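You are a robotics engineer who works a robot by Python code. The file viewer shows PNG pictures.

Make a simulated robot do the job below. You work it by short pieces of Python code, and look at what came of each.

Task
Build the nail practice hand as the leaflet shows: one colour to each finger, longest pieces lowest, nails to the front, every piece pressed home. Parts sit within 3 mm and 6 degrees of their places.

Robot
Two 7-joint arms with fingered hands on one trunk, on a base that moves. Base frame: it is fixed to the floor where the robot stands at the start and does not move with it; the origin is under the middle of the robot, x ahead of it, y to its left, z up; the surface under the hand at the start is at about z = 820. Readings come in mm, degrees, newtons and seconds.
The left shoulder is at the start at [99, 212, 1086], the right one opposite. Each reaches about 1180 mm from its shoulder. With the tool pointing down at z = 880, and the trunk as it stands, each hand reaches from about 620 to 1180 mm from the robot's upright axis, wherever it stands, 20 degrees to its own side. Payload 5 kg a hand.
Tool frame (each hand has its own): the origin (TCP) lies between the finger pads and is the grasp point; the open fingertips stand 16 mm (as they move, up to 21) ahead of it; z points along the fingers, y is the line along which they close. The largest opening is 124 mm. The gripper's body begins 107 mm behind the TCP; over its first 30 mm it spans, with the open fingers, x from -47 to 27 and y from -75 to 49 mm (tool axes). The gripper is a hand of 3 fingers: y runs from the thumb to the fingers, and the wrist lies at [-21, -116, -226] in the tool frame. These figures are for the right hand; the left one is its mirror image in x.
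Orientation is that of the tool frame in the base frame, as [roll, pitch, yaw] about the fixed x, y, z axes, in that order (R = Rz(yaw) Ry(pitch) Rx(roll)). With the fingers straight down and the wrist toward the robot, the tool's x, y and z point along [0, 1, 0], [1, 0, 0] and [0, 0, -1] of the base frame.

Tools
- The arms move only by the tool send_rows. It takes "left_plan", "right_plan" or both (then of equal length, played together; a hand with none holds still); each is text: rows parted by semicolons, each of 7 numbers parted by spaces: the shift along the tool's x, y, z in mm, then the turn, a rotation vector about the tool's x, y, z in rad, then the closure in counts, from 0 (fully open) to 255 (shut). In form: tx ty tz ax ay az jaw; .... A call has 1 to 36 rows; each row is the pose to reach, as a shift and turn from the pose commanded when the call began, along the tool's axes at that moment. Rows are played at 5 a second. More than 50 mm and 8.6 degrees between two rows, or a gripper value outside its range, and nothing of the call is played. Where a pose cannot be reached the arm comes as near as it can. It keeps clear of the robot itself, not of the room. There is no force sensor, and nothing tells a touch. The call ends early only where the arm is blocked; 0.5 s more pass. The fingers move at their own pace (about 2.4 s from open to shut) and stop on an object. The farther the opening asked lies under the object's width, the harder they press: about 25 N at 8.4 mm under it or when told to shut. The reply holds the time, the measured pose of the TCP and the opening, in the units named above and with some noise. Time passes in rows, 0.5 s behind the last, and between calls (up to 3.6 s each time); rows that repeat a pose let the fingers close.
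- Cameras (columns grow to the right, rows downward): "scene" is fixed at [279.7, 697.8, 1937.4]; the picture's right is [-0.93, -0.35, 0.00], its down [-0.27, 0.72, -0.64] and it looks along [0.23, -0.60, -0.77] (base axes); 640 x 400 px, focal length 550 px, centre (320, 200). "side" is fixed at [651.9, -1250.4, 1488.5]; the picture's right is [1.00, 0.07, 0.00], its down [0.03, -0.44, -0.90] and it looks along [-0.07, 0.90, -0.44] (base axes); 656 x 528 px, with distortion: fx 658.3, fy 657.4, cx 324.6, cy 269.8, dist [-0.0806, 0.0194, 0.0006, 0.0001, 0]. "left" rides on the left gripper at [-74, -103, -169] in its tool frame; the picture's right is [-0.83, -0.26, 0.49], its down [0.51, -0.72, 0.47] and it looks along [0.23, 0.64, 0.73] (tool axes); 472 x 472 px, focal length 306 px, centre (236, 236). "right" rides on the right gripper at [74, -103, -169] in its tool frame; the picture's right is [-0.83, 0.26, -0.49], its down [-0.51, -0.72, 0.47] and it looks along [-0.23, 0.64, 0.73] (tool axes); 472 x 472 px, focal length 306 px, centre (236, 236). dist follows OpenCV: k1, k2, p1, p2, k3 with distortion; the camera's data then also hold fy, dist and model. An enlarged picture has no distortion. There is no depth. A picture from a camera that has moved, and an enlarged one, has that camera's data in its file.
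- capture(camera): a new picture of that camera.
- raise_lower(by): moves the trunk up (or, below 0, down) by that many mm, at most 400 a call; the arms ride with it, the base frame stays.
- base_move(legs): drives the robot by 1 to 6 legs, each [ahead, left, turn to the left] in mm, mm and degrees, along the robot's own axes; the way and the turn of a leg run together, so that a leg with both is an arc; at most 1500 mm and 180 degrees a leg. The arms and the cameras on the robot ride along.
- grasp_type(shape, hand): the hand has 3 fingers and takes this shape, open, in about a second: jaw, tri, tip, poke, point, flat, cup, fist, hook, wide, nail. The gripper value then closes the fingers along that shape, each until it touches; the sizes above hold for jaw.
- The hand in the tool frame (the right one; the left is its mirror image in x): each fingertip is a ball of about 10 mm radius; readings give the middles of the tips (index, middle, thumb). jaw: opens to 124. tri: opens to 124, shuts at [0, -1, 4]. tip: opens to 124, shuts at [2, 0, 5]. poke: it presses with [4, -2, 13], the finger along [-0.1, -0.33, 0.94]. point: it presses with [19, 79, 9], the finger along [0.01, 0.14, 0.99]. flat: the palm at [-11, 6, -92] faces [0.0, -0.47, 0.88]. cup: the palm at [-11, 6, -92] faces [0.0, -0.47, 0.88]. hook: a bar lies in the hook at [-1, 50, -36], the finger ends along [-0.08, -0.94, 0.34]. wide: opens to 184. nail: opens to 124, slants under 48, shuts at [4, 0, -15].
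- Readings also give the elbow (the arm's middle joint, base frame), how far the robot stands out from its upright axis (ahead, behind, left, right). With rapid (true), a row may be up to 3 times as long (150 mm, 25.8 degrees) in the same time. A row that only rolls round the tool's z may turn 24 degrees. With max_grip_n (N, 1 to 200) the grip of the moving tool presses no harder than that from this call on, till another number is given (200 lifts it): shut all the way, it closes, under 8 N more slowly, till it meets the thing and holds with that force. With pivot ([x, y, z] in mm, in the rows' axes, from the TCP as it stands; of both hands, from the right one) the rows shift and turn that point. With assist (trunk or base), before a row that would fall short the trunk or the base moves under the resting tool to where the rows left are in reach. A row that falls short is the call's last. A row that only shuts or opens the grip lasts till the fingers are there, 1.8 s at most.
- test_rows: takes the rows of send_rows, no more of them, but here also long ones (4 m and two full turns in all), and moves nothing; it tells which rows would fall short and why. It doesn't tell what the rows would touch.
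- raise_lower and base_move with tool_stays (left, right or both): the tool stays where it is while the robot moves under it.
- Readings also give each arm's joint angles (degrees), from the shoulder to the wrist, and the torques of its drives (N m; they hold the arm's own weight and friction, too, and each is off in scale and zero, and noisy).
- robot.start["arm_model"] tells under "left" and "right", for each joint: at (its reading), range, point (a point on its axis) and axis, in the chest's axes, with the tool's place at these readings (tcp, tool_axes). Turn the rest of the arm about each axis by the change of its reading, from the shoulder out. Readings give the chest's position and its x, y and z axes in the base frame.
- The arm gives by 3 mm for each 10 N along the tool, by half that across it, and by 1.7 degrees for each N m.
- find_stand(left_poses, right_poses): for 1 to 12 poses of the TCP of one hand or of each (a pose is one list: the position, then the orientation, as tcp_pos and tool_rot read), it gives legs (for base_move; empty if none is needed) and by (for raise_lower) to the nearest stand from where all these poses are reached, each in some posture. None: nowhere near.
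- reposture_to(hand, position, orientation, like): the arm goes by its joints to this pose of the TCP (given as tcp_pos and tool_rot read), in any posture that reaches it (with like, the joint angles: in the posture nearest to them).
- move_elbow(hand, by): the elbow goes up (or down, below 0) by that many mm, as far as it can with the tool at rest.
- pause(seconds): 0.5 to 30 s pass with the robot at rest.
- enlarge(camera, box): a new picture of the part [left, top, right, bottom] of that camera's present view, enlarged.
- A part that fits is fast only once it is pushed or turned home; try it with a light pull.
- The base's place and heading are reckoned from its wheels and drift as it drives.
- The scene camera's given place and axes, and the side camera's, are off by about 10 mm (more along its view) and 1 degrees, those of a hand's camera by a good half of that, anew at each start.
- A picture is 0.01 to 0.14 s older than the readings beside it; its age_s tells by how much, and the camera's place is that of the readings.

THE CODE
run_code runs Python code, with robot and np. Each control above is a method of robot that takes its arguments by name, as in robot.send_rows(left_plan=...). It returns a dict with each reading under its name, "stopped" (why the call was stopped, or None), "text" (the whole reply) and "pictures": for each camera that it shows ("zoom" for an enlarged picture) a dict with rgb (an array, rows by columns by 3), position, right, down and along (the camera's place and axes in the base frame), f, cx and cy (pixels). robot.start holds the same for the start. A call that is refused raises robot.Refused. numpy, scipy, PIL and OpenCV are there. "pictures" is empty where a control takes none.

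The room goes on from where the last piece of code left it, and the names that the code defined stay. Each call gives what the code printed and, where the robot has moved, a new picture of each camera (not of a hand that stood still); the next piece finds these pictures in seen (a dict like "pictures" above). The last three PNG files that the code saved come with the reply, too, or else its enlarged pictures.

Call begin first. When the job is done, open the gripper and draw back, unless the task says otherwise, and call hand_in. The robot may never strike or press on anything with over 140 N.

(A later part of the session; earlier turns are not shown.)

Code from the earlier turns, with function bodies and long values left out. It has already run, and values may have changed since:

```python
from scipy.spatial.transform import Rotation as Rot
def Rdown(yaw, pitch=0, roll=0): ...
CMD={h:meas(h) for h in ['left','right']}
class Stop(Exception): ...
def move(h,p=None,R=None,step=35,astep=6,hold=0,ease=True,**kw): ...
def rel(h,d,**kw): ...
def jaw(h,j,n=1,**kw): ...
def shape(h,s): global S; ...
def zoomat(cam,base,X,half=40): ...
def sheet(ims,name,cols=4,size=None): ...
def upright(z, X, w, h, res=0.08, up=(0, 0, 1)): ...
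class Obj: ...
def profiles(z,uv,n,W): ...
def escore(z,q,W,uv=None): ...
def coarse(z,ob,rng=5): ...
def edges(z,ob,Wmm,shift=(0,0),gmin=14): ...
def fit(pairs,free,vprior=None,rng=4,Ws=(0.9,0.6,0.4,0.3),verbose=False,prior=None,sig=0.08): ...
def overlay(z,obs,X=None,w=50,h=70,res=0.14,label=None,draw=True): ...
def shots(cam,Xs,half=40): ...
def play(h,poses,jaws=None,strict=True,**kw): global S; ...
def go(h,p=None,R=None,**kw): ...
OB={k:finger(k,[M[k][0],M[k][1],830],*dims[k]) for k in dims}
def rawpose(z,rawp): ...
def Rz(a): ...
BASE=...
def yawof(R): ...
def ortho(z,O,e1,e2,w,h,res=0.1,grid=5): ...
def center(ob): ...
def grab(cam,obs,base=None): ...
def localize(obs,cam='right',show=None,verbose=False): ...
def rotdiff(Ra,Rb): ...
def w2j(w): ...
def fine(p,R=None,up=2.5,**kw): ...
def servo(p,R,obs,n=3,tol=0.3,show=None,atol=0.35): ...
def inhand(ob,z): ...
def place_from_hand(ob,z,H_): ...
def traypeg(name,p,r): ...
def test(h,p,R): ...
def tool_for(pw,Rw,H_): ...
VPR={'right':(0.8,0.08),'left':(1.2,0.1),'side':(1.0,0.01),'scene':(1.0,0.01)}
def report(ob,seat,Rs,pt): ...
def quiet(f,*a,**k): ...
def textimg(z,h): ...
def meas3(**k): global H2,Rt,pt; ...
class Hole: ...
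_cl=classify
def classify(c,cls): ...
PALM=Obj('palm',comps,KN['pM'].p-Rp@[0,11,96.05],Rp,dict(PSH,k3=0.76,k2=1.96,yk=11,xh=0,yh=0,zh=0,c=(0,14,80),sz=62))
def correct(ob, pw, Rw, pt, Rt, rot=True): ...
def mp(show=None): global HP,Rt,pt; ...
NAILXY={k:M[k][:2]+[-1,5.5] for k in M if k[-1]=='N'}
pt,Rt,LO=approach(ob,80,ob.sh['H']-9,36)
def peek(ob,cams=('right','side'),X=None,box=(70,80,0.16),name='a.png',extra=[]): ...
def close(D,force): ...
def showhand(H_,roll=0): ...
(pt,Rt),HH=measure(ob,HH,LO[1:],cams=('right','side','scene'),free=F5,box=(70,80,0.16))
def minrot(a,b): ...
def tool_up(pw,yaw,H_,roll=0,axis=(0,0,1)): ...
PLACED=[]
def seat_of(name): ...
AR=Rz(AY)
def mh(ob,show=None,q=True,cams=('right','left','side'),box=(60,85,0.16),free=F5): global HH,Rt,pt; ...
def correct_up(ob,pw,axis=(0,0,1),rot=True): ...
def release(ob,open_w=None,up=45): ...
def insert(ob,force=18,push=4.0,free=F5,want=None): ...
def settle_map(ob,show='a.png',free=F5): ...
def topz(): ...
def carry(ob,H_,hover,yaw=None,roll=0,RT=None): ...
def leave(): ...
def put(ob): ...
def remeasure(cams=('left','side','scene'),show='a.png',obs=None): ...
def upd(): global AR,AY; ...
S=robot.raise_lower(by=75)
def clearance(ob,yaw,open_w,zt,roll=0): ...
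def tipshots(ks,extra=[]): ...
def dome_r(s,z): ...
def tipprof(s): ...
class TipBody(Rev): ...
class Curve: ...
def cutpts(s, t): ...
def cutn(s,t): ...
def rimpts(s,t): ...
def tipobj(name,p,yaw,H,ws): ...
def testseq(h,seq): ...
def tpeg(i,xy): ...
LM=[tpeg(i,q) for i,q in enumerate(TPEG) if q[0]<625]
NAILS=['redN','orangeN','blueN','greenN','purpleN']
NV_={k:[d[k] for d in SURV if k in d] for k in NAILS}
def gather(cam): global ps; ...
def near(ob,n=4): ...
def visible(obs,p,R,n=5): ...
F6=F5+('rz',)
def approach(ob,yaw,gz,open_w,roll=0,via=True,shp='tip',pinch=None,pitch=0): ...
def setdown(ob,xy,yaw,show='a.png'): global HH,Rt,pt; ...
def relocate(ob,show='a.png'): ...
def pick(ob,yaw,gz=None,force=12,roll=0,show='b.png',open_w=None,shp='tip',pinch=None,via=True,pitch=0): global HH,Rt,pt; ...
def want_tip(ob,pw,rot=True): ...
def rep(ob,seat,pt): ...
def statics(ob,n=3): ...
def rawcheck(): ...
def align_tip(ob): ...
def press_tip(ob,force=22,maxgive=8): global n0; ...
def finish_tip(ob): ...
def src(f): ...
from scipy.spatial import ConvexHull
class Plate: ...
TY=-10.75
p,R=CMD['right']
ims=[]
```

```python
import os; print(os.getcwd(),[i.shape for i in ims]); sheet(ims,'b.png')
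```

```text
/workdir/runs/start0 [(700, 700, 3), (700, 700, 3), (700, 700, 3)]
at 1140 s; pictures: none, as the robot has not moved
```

View /workdir/runs/start0/b.png

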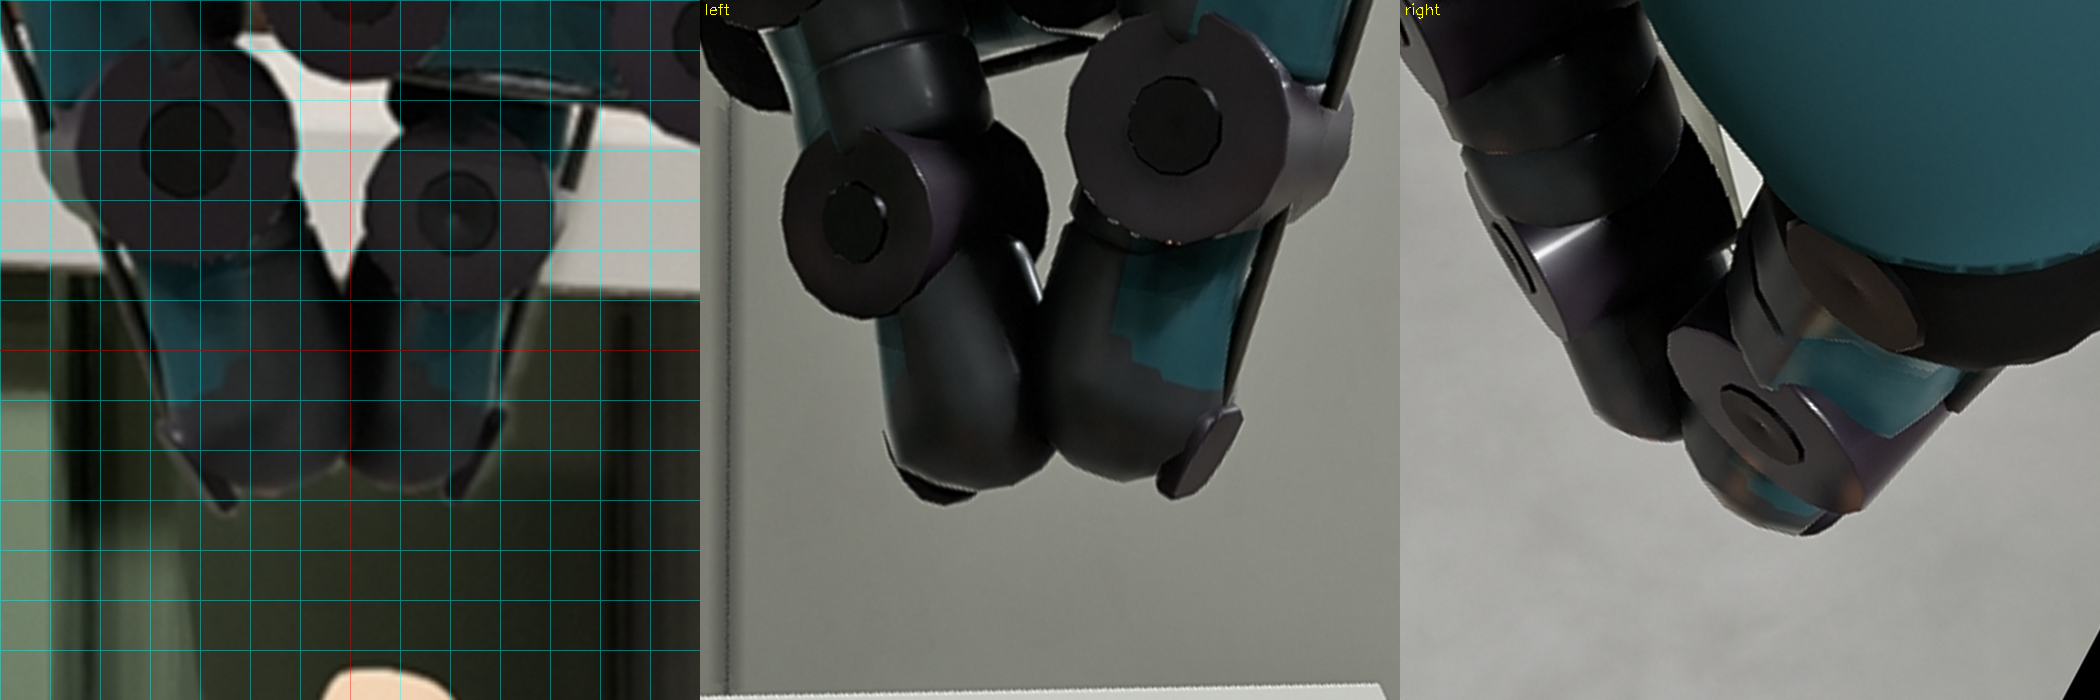

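```python
for k in NAILS:
    o_=OB[k]; o_.sh.update(T=2.4,H=22.7,pw=2.0,a=13.0); o_.R=Rz(TY)
    res=fit([(z,o_) for z in NV_[k]],{k:['x','y','W','a']},{},rng=1.5); NAILXY[k]=o_.p[:2].copy(); print(k,o_.p,o_.sh)
NT=np.array([0.158,0.978,0.136]); NT/=np.linalg.norm(NT); PN=np.array([1.35,0.7,4.9])
def nail_H(ob,gd=2.7,roll=0):
    zn=np.array([0,0,-1.])+NT*NT[2]; zn/=np.linalg.norm(zn); zn=Rot.from_rotvec(NT*np.radians(roll)).apply(zn)
    R=np.c_[NT,np.cross(zn,NT),zn]; return PN-zn*(ob.sh['H']-gd),R
for k in NAILS:
    o_=OB[k]; p,R=tool_for(o_.p,o_.R,nail_H(o_)); print(k,p,Rot.from_matrix(R).as_euler('xyz',degrees=True),'tool z',R[:,2])
    print(testseq('right',[([640,-150,1060],Rdown(0)),(p+[0,0,60],R),(p,R)])[:500])
p,R=tool_for(o_.p,o_.R,nail_H(o_,roll=20)); print(R[:,2])
```

```text
redN [ 436.62 -423.26  830.15] {'W': np.float64(11.749512368049153), 'T': 2.4, 'H': 22.7, 'a': np.float64(13.217503500588002), 'pw': 2.0, 'r': 0.6, 'zmin': 5.8, 'sz': 16}
orangeN [ 449.55 -354.56  830.15] {'W': np.float64(10.123237332437759), 'T': 2.4, 'H': 22.7, 'a': np.float64(12.499062519846841), 'pw': 2.0, 'r': 0.6, 'zmin': 5.8, 'sz': 16}
blueN [ 462.5  -286.05  830.15] {'W': np.float64(9.899954843376266), 'T': 2.4, 'H': 22.7, 'a': np.float64(12.527684509691396), 'pw': 2.0, 'r': 0.6, 'zmin': 5.8, 'sz': 16}
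greenN [ 475.47 -217.48  830.15] {'W': np.float64(10.66170071239748), 'T': 2.4, 'H': 22.7, 'a': np.float64(14.19514472461185), 'pw': 2.0, 'r': 0.6, 'zmin': 5.8, 'sz': 16}
purpleN [ 488.4  -148.92  830.15] {'W': np.float64(9.279773850972235), 'T': 2.4, 'H': 22.7, 'a': np.float64(13.519259306939205), 'pw': 2.0, 'r': 0.6, 'zmin': 5.8, 'sz': 16}
redN [ 434.85 -424.16  854.88] [172.28  -1.24  70.16] tool z [ 0.13 -0.03 -0.99]
every row is in reach
right fingertips at the last pose, as now bent (base frame): [[443.0, -424.0, 851.0], [419.0, -433.0, 916.0], [428.0, -422.0, 851.0]]
orangeN [ 447.79 -355.47  854.88] [172.28  -1.24  70.16] tool z [ 0.13 -0.03 -0.99]
every row is in reach
right fingertips at the last pose, as now bent (base frame): [[456.0, -355.0, 851.0], [432.0, -365.0, 916.0], [441.0, -353.0, 850.0]]
blueN [ 460.73 -286.96  854.88] [172.28  -1.24  70.16] tool z [ 0.13 -0.03 -0.99]
every row is in reach
right fingertips at the last pose, as now bent (base frame): [[469.0, -287.0, 850.0], [445.0, -296.0, 916.0], [454.0, -284.0, 850.0]]
greenN [ 473.71 -218.38  854.88] [172.28  -1.24  70.16] tool z [ 0.13 -0.03 -0.99]
every row is in reach
right fingertips at the last pose, as now bent (base frame): [[482.0, -218.0, 850.0], [457.0, -228.0, 916.0], [467.0, -216.0, 850.0]]
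purpleN [ 486.64 -149.83  854.88] [172.28  -1.24  70.16] tool z [ 0.13 -0.03 -0.99]
every row is in reach
right fingertips at the last pose, as now bent (base frame): [[495.0, -150.0, 850.0], [470.0, -159.0, 916.0], [480.0, -147.0, 850.0]]
[ 0.07 -0.36 -0.93]
at 1140 s; pictures: scene, side
```

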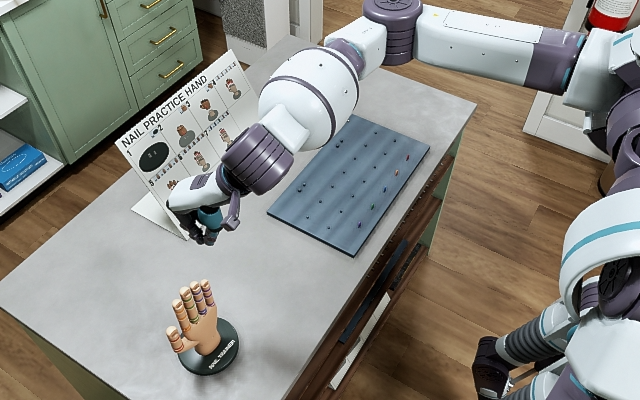

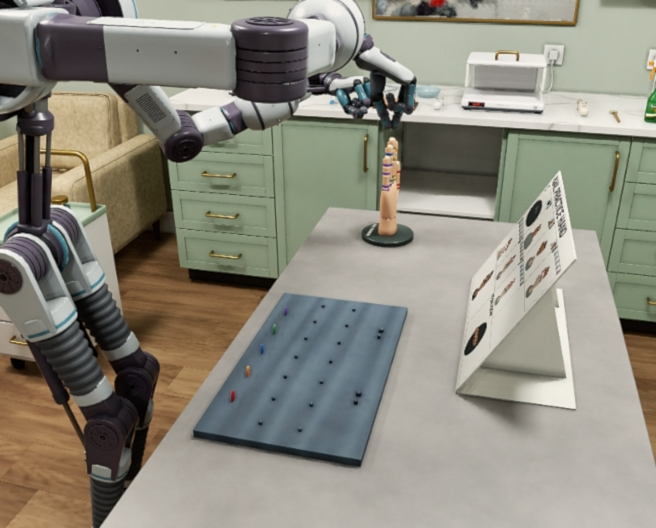

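```python
NT_LEFT=set(NAILS)
def nearN(ob): return sorted([OB[k] for k in NT_LEFT if k!=ob.name]+LM,key=lambda o_:np.linalg.norm(o_.p-ob.p))
def approachN(ob,gd=2.7,roll=0,via=True,ow=15):
    global pt,Rt,HH,LO
    HH=nail_H(ob,gd,roll); pg_,Rg=tool_for(ob.p,ob.R,HH)
    if S['right_shape']!='tip': shape('right','tip')
    jaw('right',w2j(ow),3,max_grip_n=200)
    if via:
        go('right',[640,-120,1060],Rdown(-5)); go('right',[pg_[0]+20,pg_[1],940],Rg)
    go('right',pg_+[0,0,30],Rg,step=15,hold=2)
    LO=[ob]+visible(nearN(ob),pg_+[0,0,12],Rg); print([o_.name for o_ in LO])
    pt,Rt=servo(pg_+[0,0,30],Rg,LO,n=1)
    move('right',CMD['right'][0]+pg_-pt+[0,0,2.5],Rg@Rt.T@CMD['right'][1],step=7,hold=2)
    pt,Rt=localize(LO); move('right',CMD['right'][0]+pg_-pt,hold=3)
    pt,Rt=servo(pg_,Rg,LO,n=4,tol=0.4,atol=0.8)
def look(obs,X,name='a.png',cams=('right','side','scene'),box=(40,44,0.08),st_=None,draw=True):
    ims=[]
    for cam in cams:
        ps=grab(cam,obs+(st_ or []))
        if not ps: continue
        if st_:
            pp=[(z,o_) for z,o_ in ps if o_ in st_]
            if pp:
                fit(pp,{},{pp[0][0]['view']:VPR[cam]},rng=3)
                for z,o_ in ps: rawpose(z,pp[0][0])
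        ims.append(overlay(ps[0][0],obs,X,*box,draw=draw))
    sheet(ims,name)
ob=OB['purpleN']; approachN(ob,2.7,-8)
look([ob],ob.p+[0,0,22],st_=LO[1:])
```

```text
['purpleN', 'peg0', 'peg1']
 servo err [ 0.58  0.6  -0.5 ] [ 0.04  0.09 -0.01]
 servo err [-0.34 -0.31 -0.11] [-0.12  0.05  0.05]
at 1151 s; pictures: scene, right, side, a.png
```

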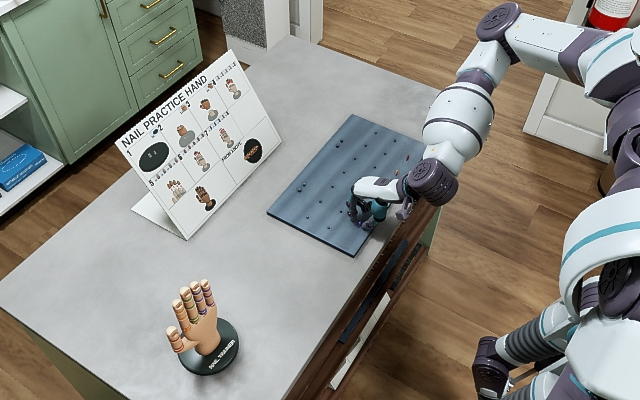

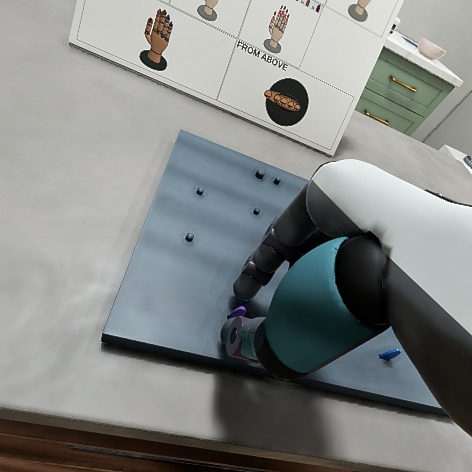

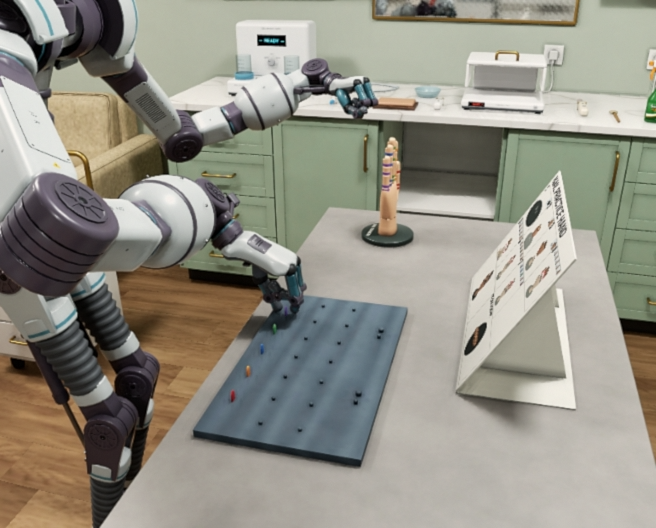

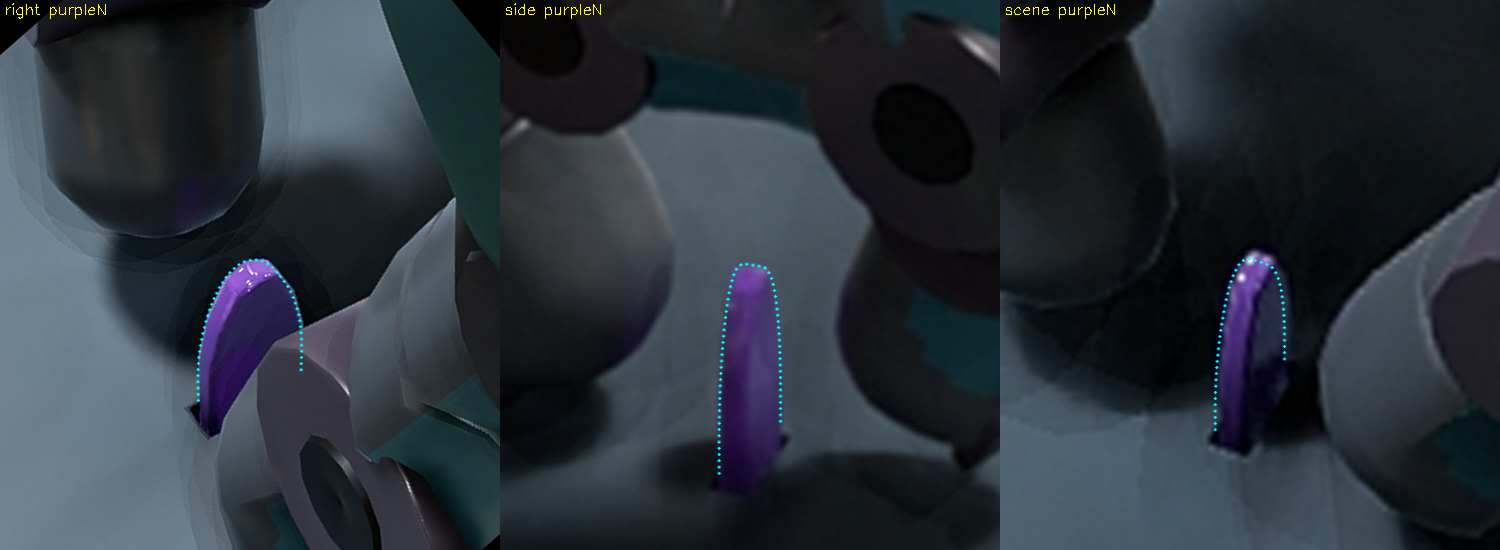

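```python
def closeN(force=7):
    play('right',[CMD['right']]*4,[w2j(w) for w in(11.5,8,8,4.5)],max_grip_n=force); jaw('right',255,5,max_grip_n=force); print(S['right_grip_width'],S['right_fingertips'])
closeN()
look([ob],ob.p+[0,0,22],st_=LO[1:])
```

```text
0.1 [[2.5, 8.9, 5.0], [-12.6, -4.7, -69.3], [0.3, -10.2, 3.3]]
at 1155 s; pictures: scene, right, side, a.png
```

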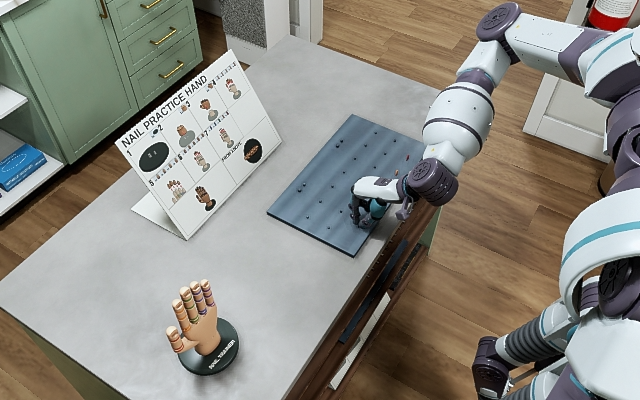

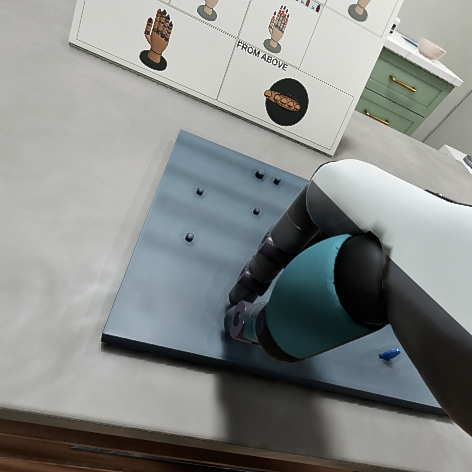

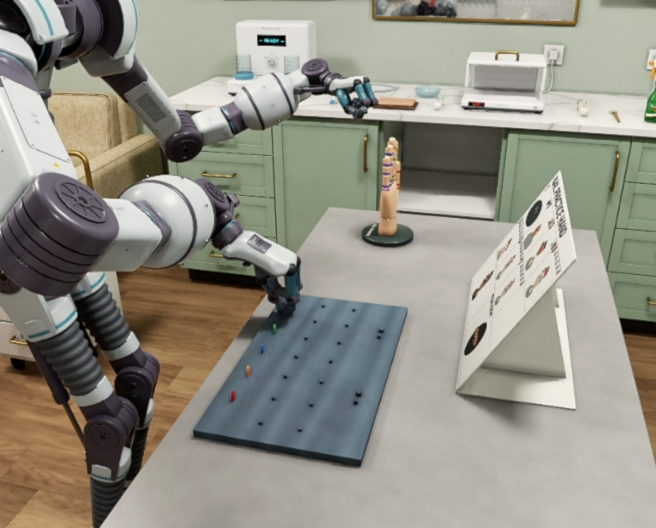

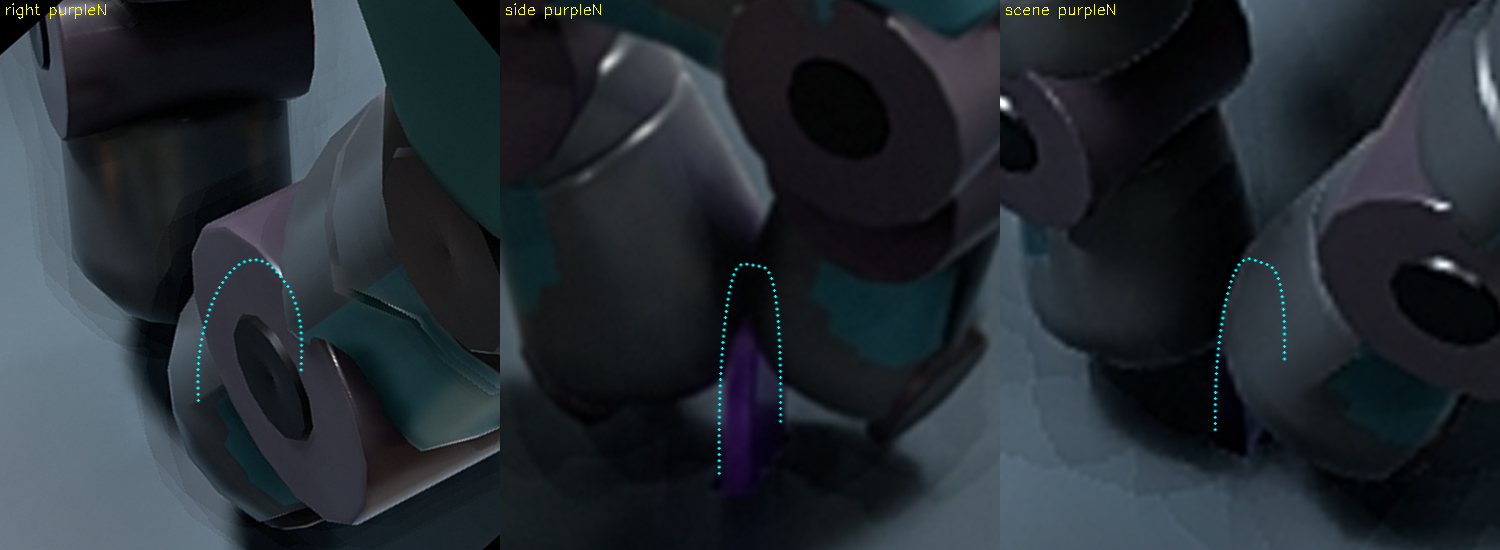

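```python
rel('right',[0,0,3],step=1.5,ease=False,hold=2); print(S['right_fingertips'])
look([ob],ob.p+[0,0,22],'b.png',cams=('side','scene'),st_=LO[1:])
rel('right',[0,0,9],step=2,ease=False,hold=2); print(S['right_fingertips'])
pt,Rt=localize(LO[1:]); ob.p=pt+Rt@HH[0]; ob.R=Rt@HH[1]; ob.sh['zmin']=-9
look([ob],ob.p+[0,0,15],cams=('side','scene','left'),st_=LO[1:])
```

```text
[[2.5, 8.9, 5.0], [-12.9, -2.7, -70.7], [0.3, -10.2, 3.3]]
[[2.5, 8.9, 5.0], [-12.9, -2.7, -70.7], [0.3, -10.2, 3.3]]
at 1157 s; pictures: scene, right, side, b.png, a.png
```

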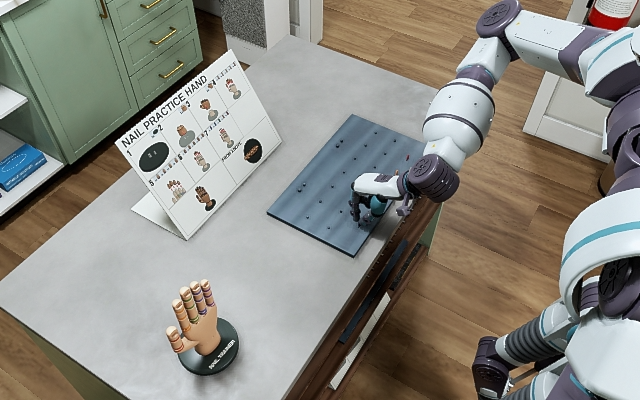

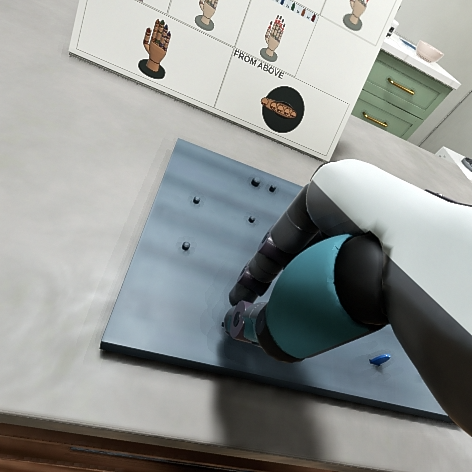

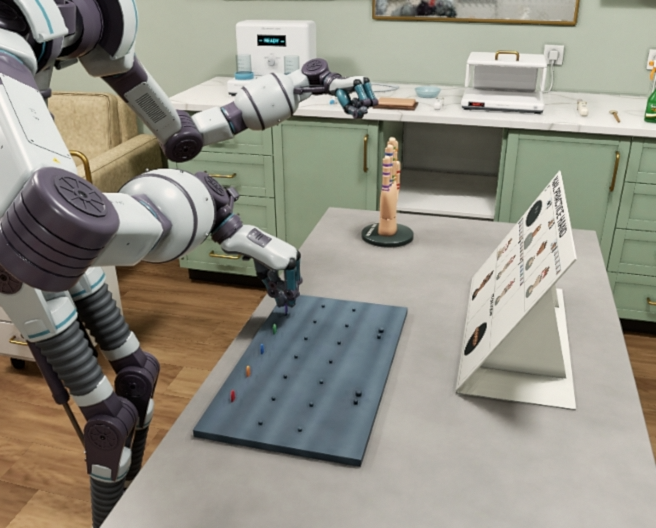

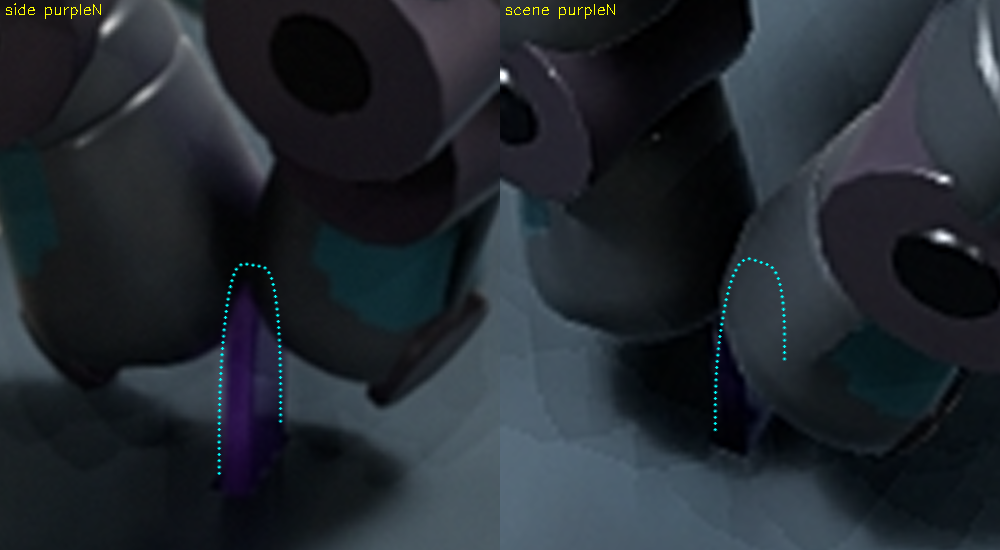

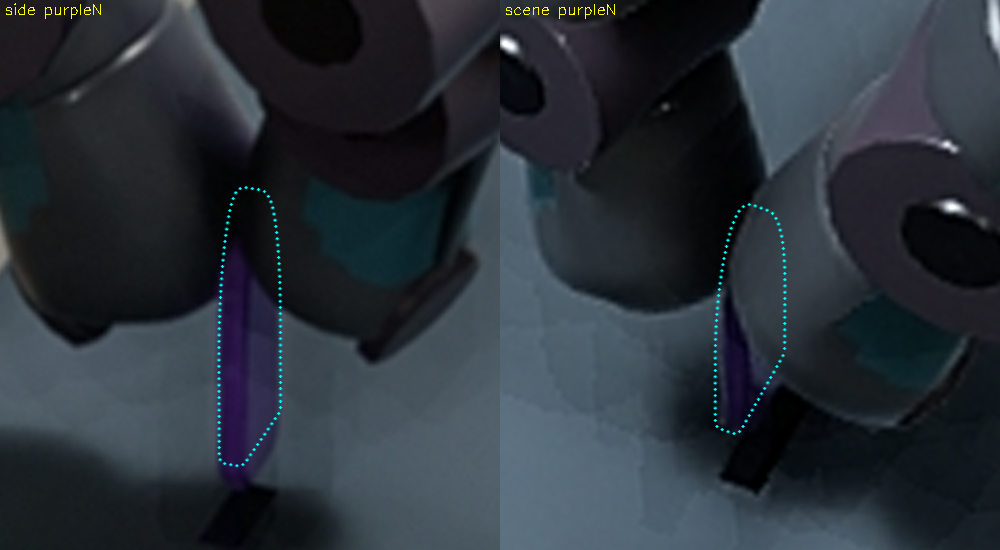

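```python
p,R=CMD['right']; go('right',[p[0]+10,p[1],930],step=12); go('right',[640,-80,1040],step=22)
tp=OB['purple3']; pT_,RT_=tool_for(tp.p+AR@[-12,-25,40],AR,HH); go('right',[pT_[0],pT_[1]-50,pT_[2]+10],RT_,step=22); go('right',pT_,RT_,step=12,hold=3)
ST=[PALM,BASE,OB['purple3'],OB['blue3'],OB['green3']]
pt,Rt=localize(ST); ob.p=pt+Rt@HH[0]; ob.R=Rt@HH[1]; print(S['right_fingertips'])
look([ob],ob.p+[0,0,10],cams=('left','side','scene'),st_=ST,box=(36,44,0.07))
```

```text
[[2.9, 8.5, 4.4], [-12.9, -2.7, -70.7], [0.6, -9.5, 4.0]]
at 1167 s; pictures: scene, right, side, a.png
```

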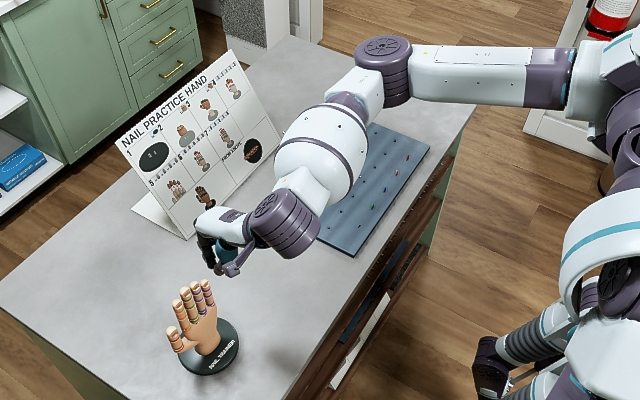

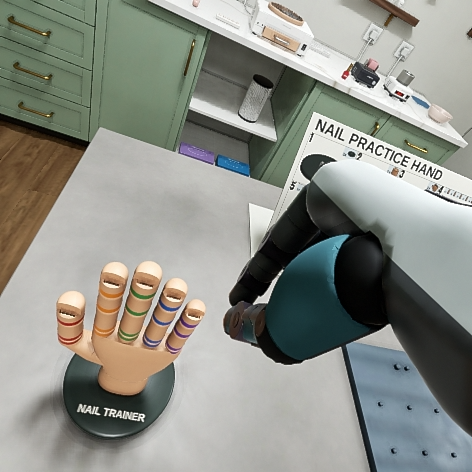

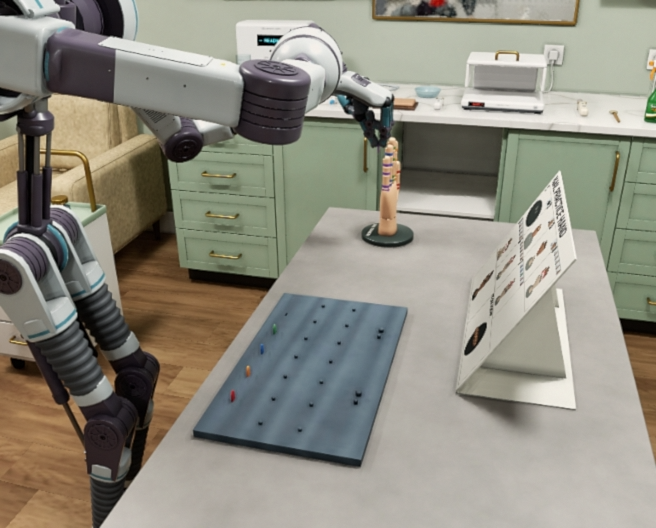

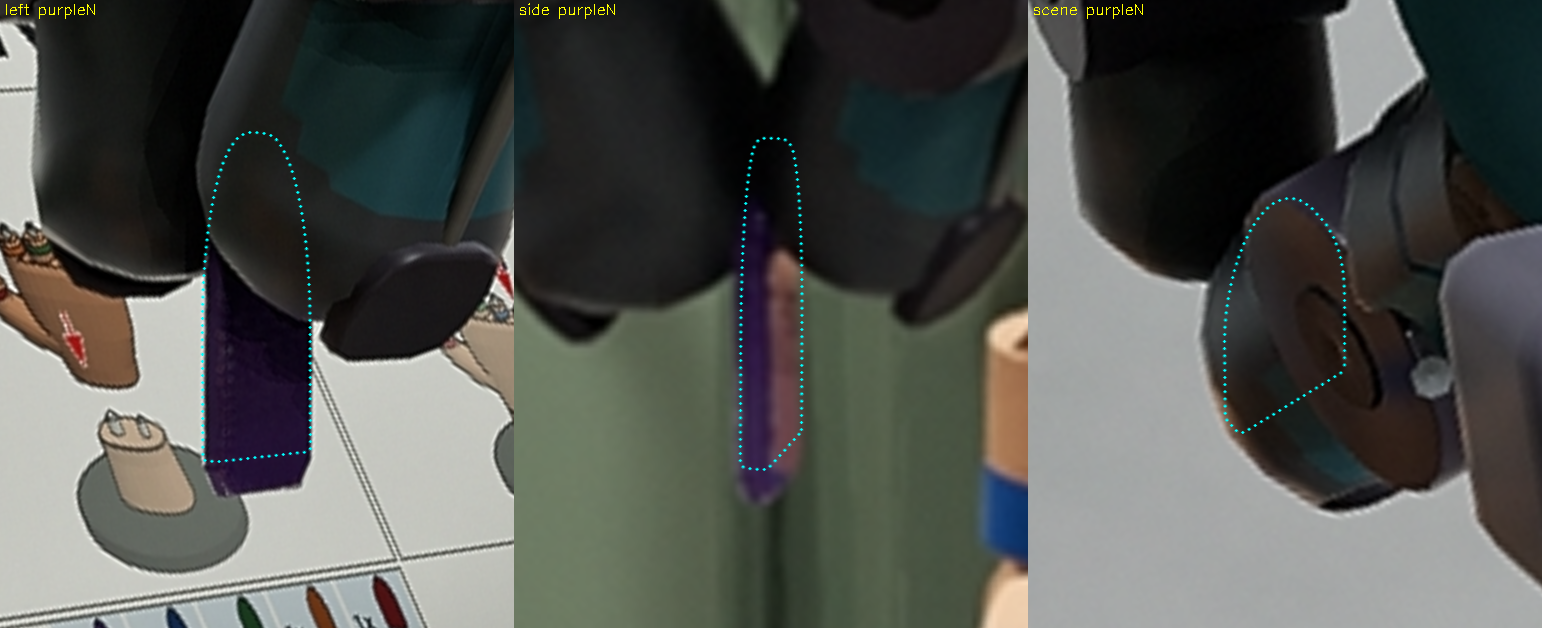

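```python
def verts(s,sh):
    W,T,H,a,pw,r,tb,ib,it=[sh[k] for k in('W','T','H','a','pw','r','tb','ib','it')]
    th=np.linspace(0,np.pi,25); V=[]
    for ph in np.radians([0,45,90]):
        ins=r*(1-np.cos(ph)); x=T/2-r+r*np.sin(ph)
        y=(W/2-ins)*np.sign(np.cos(th))*np.abs(np.cos(th))**(2/pw); z=H-a+(a-ins)*np.abs(np.sin(th))**(2/pw)
        y=np.r_[y,-(W/2-ins),W/2-ins]; z=np.r_[z,tb,tb]
        for sg in(1,-1): V.append(np.c_[np.full(len(y),sg*x),y,z])
    V.append(np.array([[sx*(T/2-it),sy*(W/2-ib),0] for sx in(1,-1) for sy in(1,-1)]))
    return np.vstack(V)
Plate.verts=verts
for k in NAILS:
    o_=OB[k]; o_.sh.update(H=25.0,tb=2.0,ib=0.8,it=0.6,r=0.45); o_.p=o_.p-o_.R@[0,0,2.3]
    if k!='purpleN': o_.sh['zmin']=8.1
NT_LEFT.discard('purpleN')
ob.sh['zmax']=13.5
_old=Plate.samples
def samples(s,sh,C,ds=0.7):
    q=_old(s,sh,C,ds)
    if q is None or 'zmax' not in sh: return q
    ok=s.points(sh,q[0])[:,2]<sh['zmax']
    return q[0][ok],q[1][ok],q[2][ok],[s.cls]*int(ok.sum()),[None]*int(ok.sum())
Plate.samples=samples
ps=grab('left',[ob]+ST)+grab('side',[ob]+ST)
res=fit(ps,{ob.name:['x','y','z','rx','ry','rz','tb','ib','it']},{z['view']:VPR[z['cam']] for z,_ in ps},rng=1.5,prior={ob.name:dict(x=1,y=1,z=1,rx=3,ry=3,rz=3)})
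print([(z['cam'][:2],res['info'][i]['n'],res['info'][i]['nall']) for i,(z,o_) in enumerate(ps) if o_ is ob],ob.sh,rotdiff(ob.R,AR))
print({k[1]:round(float(v),2) for k,v in res['sd'].items() if k[0]==ob.name})
H0=HH; HH=(Rt.T@(ob.p-pt),Rt.T@ob.R); print('pinch in nail frame',HH[1].T@(PN-HH[0]),'normal',HH[1][:,0])
sheet([overlay(z,[ob],ob.p+[0,0,8],24,24,0.035) for z,o_ in ps if o_ is ob],'a.png')
```

```text
[('le', 59, 59), ('si', 22, 30)] {'W': np.float64(9.279773850972235), 'T': 2.4, 'H': 25.0, 'a': np.float64(13.519259306939205), 'pw': 2.0, 'r': 0.45, 'zmin': -9, 'sz': 16, 'tb': np.float64(1.929336205973597), 'ib': np.float64(1.3486248131170397), 'it': np.float64(0.11756891823492603), 'zmax': 13.5} [-0.46 -0.61  2.53]
{'x': 0.1, 'y': 0.22, 'z': 0.08, 'rx': 1.44, 'ry': 0.8, 'rz': 0.64, 'tb': 0.45, 'ib': 0.37, 'it': 0.18}
pinch in nail frame [ 0.32  0.03 22.32] normal [0.2  0.97 0.13]
at 1167 s; pictures: a.png
```

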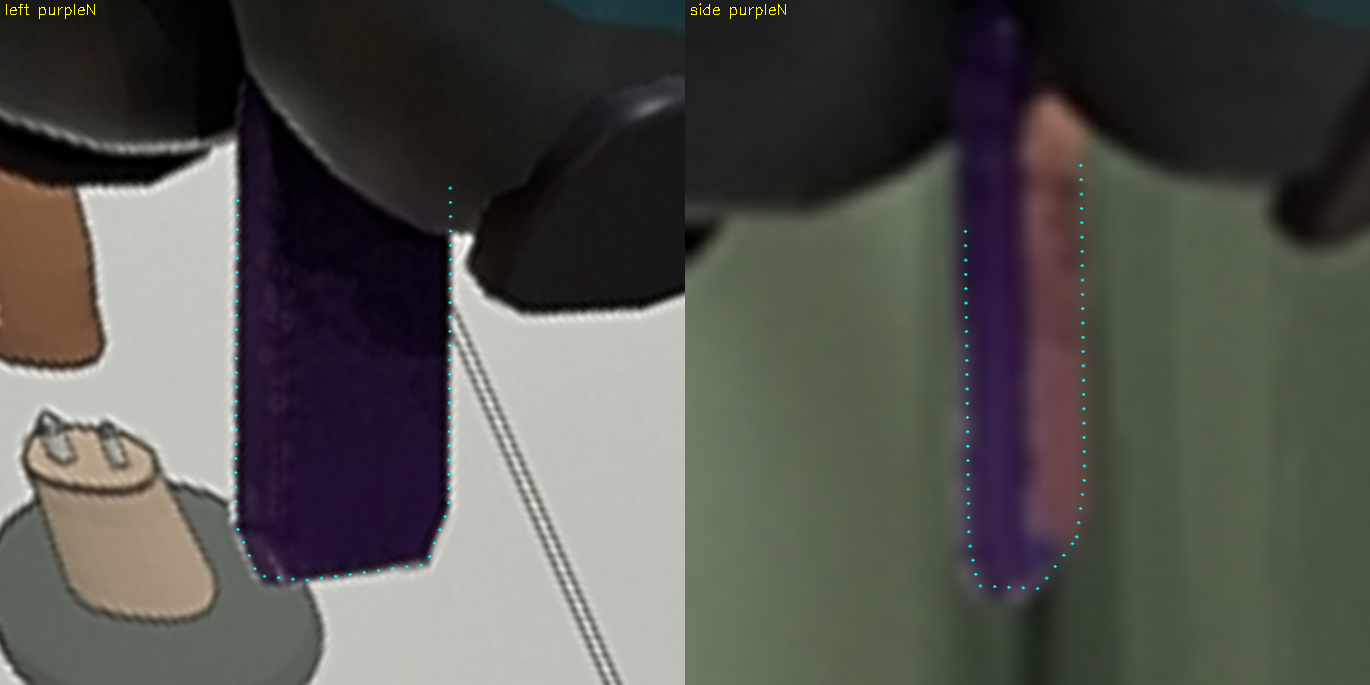

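```python
for k in NAILS: OB[k].sh.update(r=0.25,tb=1.9,ib=0.9,it=0.5)
NDONE=[]
def tipof(ob): return OB[ob.name[:-1]+'3']
def slot(ob):
    t=tipof(ob); return t.p+t.R@[-(t.sh['xc']+t.sh['xs'])/2,0,t.sh['hs']],t.R
def stN(ob):
    t=tipof(ob); return [PALM,BASE]+sorted([o_ for o_ in PLACED if o_.name[-1]!='N'],key=lambda o_:np.linalg.norm(center(o_)-center(t)))[:4]
def domegap(t,X,r):
    zs=np.linspace(t.sh['hs'],t.sh['H'],40); rr=dome_r(t.sh,zs); a=np.linspace(0,2*np.pi,72)
    P=np.stack([rr[:,None]*np.cos(a),rr[:,None]*np.sin(a),zs[:,None]+0*a],-1).reshape(-1,3); P[:,0]=np.maximum(P[:,0],-t.sh['xc'])
    return np.linalg.norm(P-t.R.T@(X-t.p),axis=1).min()-r
def gaps(t,p,R): return domegap(t,p+R@[2.7,8.6,5.2],8.8),domegap(t,p+R@[2.7,11.3,14.0],1.0)
def mN(ob,show='b.png',cams=('left','side'),held=True,box=(34,40,0.06),prior=None):
    global pt,Rt,HH
    ST=stN(ob); s,Rs=slot(ob); pt,Rt=localize(ST)
    if held: ob.p=pt+Rt@HH[0]; ob.R=Rt@HH[1]
    d=Rs.T@(ob.p-s); ob.sh['zmin']=-9 if d[2]>0.5 else 0.9-d[2]
    ps=[]
    for cam in cams: ps+=grab(cam,[ob]+ST)
    res=fit(ps,{ob.name:list(F6)},{z['view']:VPR[z['cam']] for z,_ in ps},rng=1.5,prior={ob.name:prior or dict(x=1,y=1,z=1 if d[2]>0.5 or not held else 0.05,rx=2,ry=2,rz=1.0)})
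    d=Rs.T@(ob.p-s); ax=Rs.T@ob.R@[0,0,1]
    txt=''
    if held:
        HH=(Rt.T@(ob.p-pt),Rt.T@ob.R); txt='pinch %s gap %.1f %.1f true-cmd %s'%((HH[1].T@(PN-HH[0]),)+gaps(tipof(ob),pt,Rt)+(pt-CMD['right'][0],))
    print('  foot-slot',d,'tilt',np.degrees(ax[:2]),'yaw %.1f'%rotdiff(ob.R,Rs)[2],txt,[(z['cam'][:2],res['info'][i]['n'],res['info'][i]['nall']) for i,(z,o_) in enumerate(ps) if o_ is ob])
    if show: sheet([overlay(z,[ob,tipof(ob)],s+[0,0,8],*box) for z,o_ in ps if o_ is ob],show)
    return d
def wantN(ob,d,th):
    s,Rs=slot(ob); return s+Rs@np.array(d,float),Rs@Rot.from_euler('y',-th,degrees=True).as_matrix()
HH=(H0[0]+H0[1]@[0,0,-2.3],H0[1])
d=mN(ob,show=None)
pc,Rc_=correct(ob,*wantN(ob,[-2.5,0,24],4),pt,Rt); move('right',pc+[0,0,0],Rc_,step=10,hold=2); d=mN(ob,show=None)
pc,Rc_=correct(ob,*wantN(ob,[-1.5,0,4],4),pt,Rt,rot=False); move('right',pc,Rc_,step=5,hold=3); d=mN(ob)
```

```text
foot-slot [ -9.71 -24.05  20.95] tilt [-2.58 -0.04] yaw 1.1 pinch [ 0.65  0.17 22.28] gap 33.1 32.9 true-cmd [-1.43  1.51 -0.44] [('le', 37, 58), ('si', 20, 31)]
  foot-slot [-2.08 -0.34 23.97] tilt [-3.6  0.2] yaw 0.5 pinch [ 0.34  0.22 22.27] gap 30.5 30.4 true-cmd [-1.22  1.22 -0.5 ] [('le', 38, 53), ('si', 28, 31)]
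  foot-slot [-1.74  0.49  3.99] tilt [-3.53 -0.88] yaw 1.3 pinch [ 0.4   0.2  22.35] gap 10.7 10.6 true-cmd [-1.36  1.31 -0.41] [('le', 39, 48), ('si', 30, 32)]
at 1170 s; pictures: scene, right, side, b.png
```

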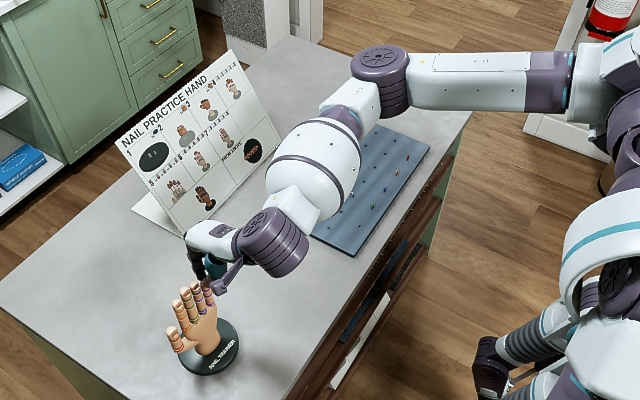

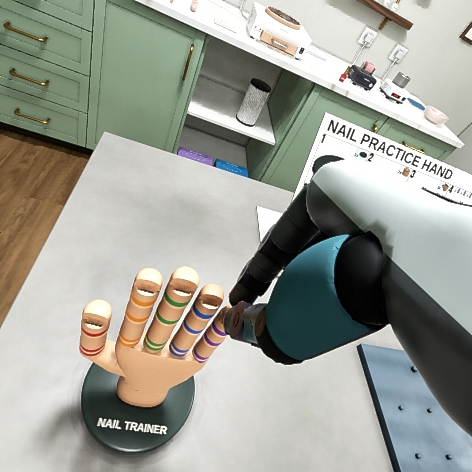

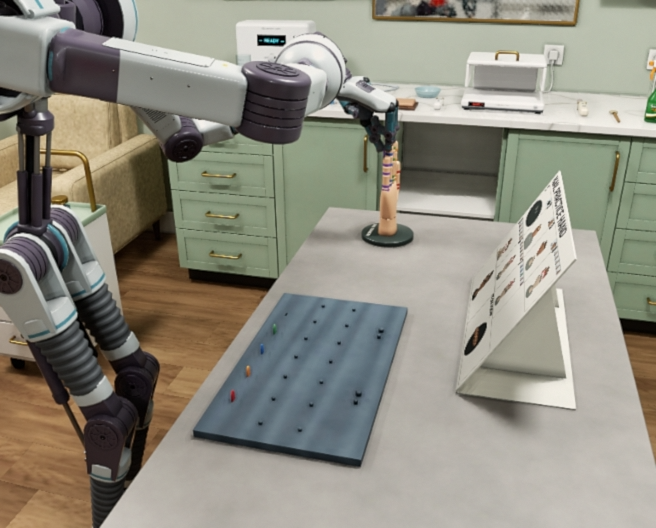

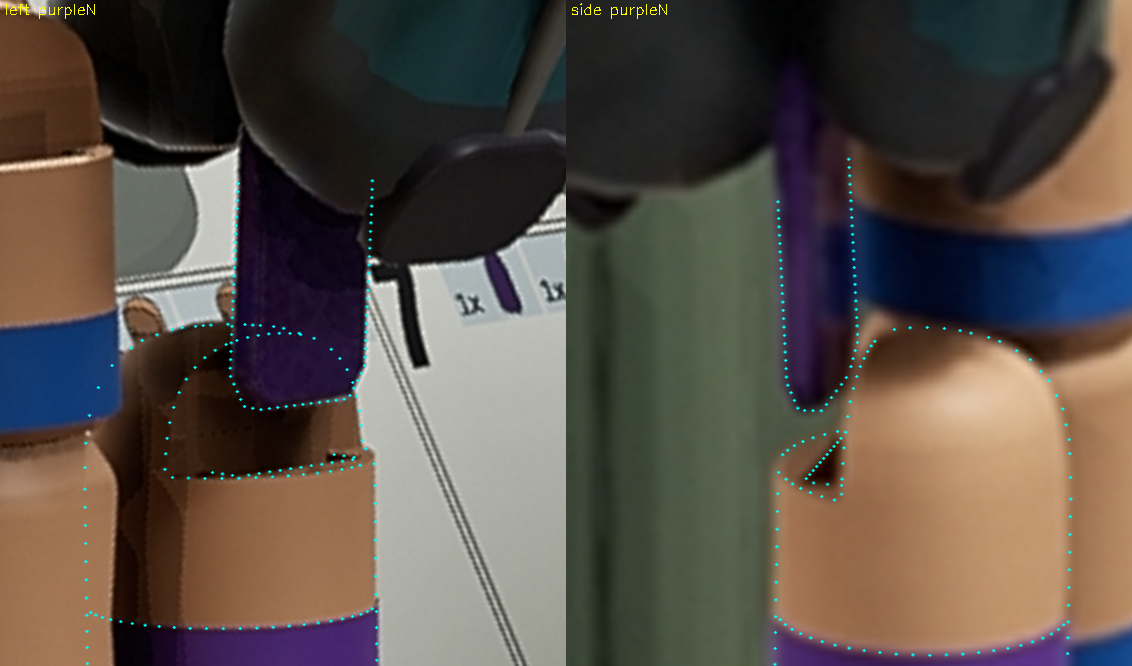

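```python
def alignN(ob,th,h=1.3,tol=(0.4,0.45),n=5,x0=0.0):
    for i in range(n):
        pc,Rc_=correct(ob,*wantN(ob,[x0,0,h],th),pt,Rt,rot=False)
        if np.linalg.norm(pc-CMD['right'][0])>2.2: move('right',pc,Rc_,step=3,hold=3)
        else: fine(pc,Rc_,up=2.0)
        d=mN(ob)
        if abs(d[0]-x0)<tol[0] and abs(d[1])<tol[1]: return d
    raise Stop('not aligned')
d=alignN(ob,4)
```

```text
foot-slot [-0.25  0.24  2.02] tilt [-4.16 -1.04] yaw 1.6 pinch [ 0.82 -0.02 21.93] gap 8.4 8.6 true-cmd [-1.4  1.3 -0.1] [('le', 29, 39), ('si', 23, 28)]
at 1172 s; pictures: scene, side, b.png
```

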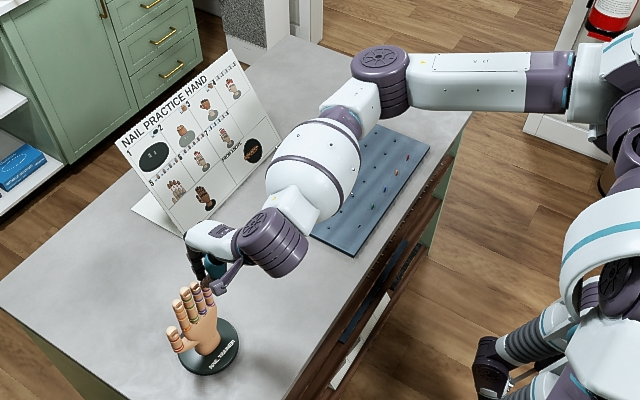

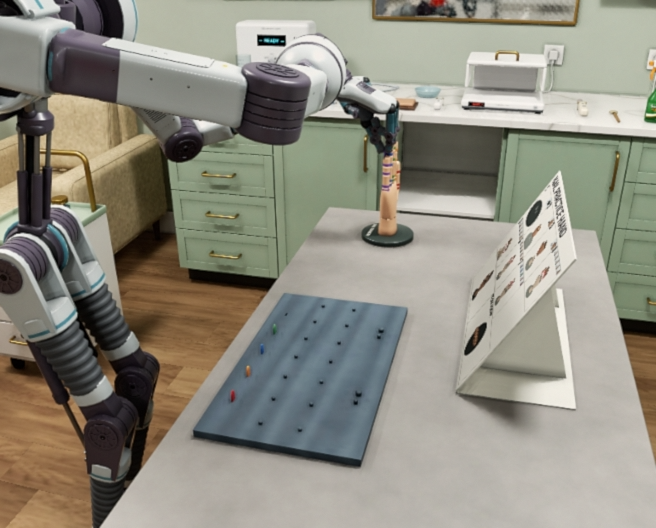

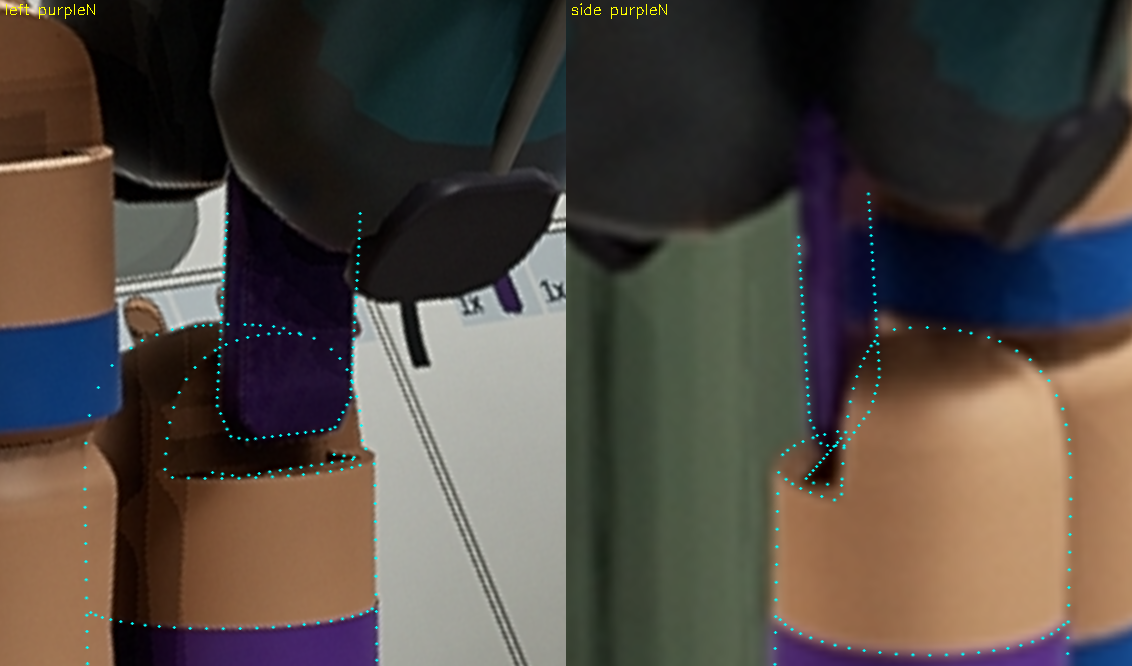

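```python
class Occ:
    def __init__(s,name): s.name=name
    def samples(s,sh,C,ds=0.7): return None
    def inside(s,sh,X):
        o_=OB[s.name]; t=tipof(o_); Y=(X@o_.R.T+o_.p-t.p)@t.R
        r=np.hypot(Y[...,0],Y[...,1]); z=Y[...,2]
        body=(z>0)&(z<t.sh['H']+0.5)&(r<dome_r(t.sh,np.minimum(z-0.5,t.sh['H']))+0.6)
        return body&((Y[...,0]>-t.sh['xc']+0.1)|(z<t.sh['hs']))
for k in NAILS:
    if len(OB[k].comps)==1: OB[k].comps=OB[k].comps+[Occ(k)]
d=mN(ob)
n0=(pt-CMD['right'][0])[2]
rel('right',[0,0,-3.2],step=1.6,ease=False,hold=3); d=mN(ob,show='a.png')
rel('right',[0,0,-1.6],step=1.6,ease=False,hold=3); d=mN(ob,show='c.png')
```

```text
foot-slot [-0.21  0.25  1.95] tilt [-4.25 -1.14] yaw 1.7 pinch [ 0.82  0.02 22.  ] gap 8.4 8.6 true-cmd [-1.4  1.3 -0.1] [('le', 35, 43), ('si', 22, 27)]
  foot-slot [-0.12  0.3  -1.47] tilt [-4.38 -1.06] yaw 1.9 pinch [ 0.81 -0.04 22.  ] gap 5.0 5.3 true-cmd [-1.42  1.35 -0.33] [('le', 18, 23), ('si', 20, 20)]
  foot-slot [-0.03  0.32 -3.46] tilt [-4.42 -1.05] yaw 1.6 pinch [ 0.79 -0.13 22.  ] gap 3.1 3.4 true-cmd [-1.42  1.28 -0.72] [('le', 8, 12), ('si', 16, 16)]
at 1174 s; pictures: scene, right, side, b.png, a.png, c.png
```

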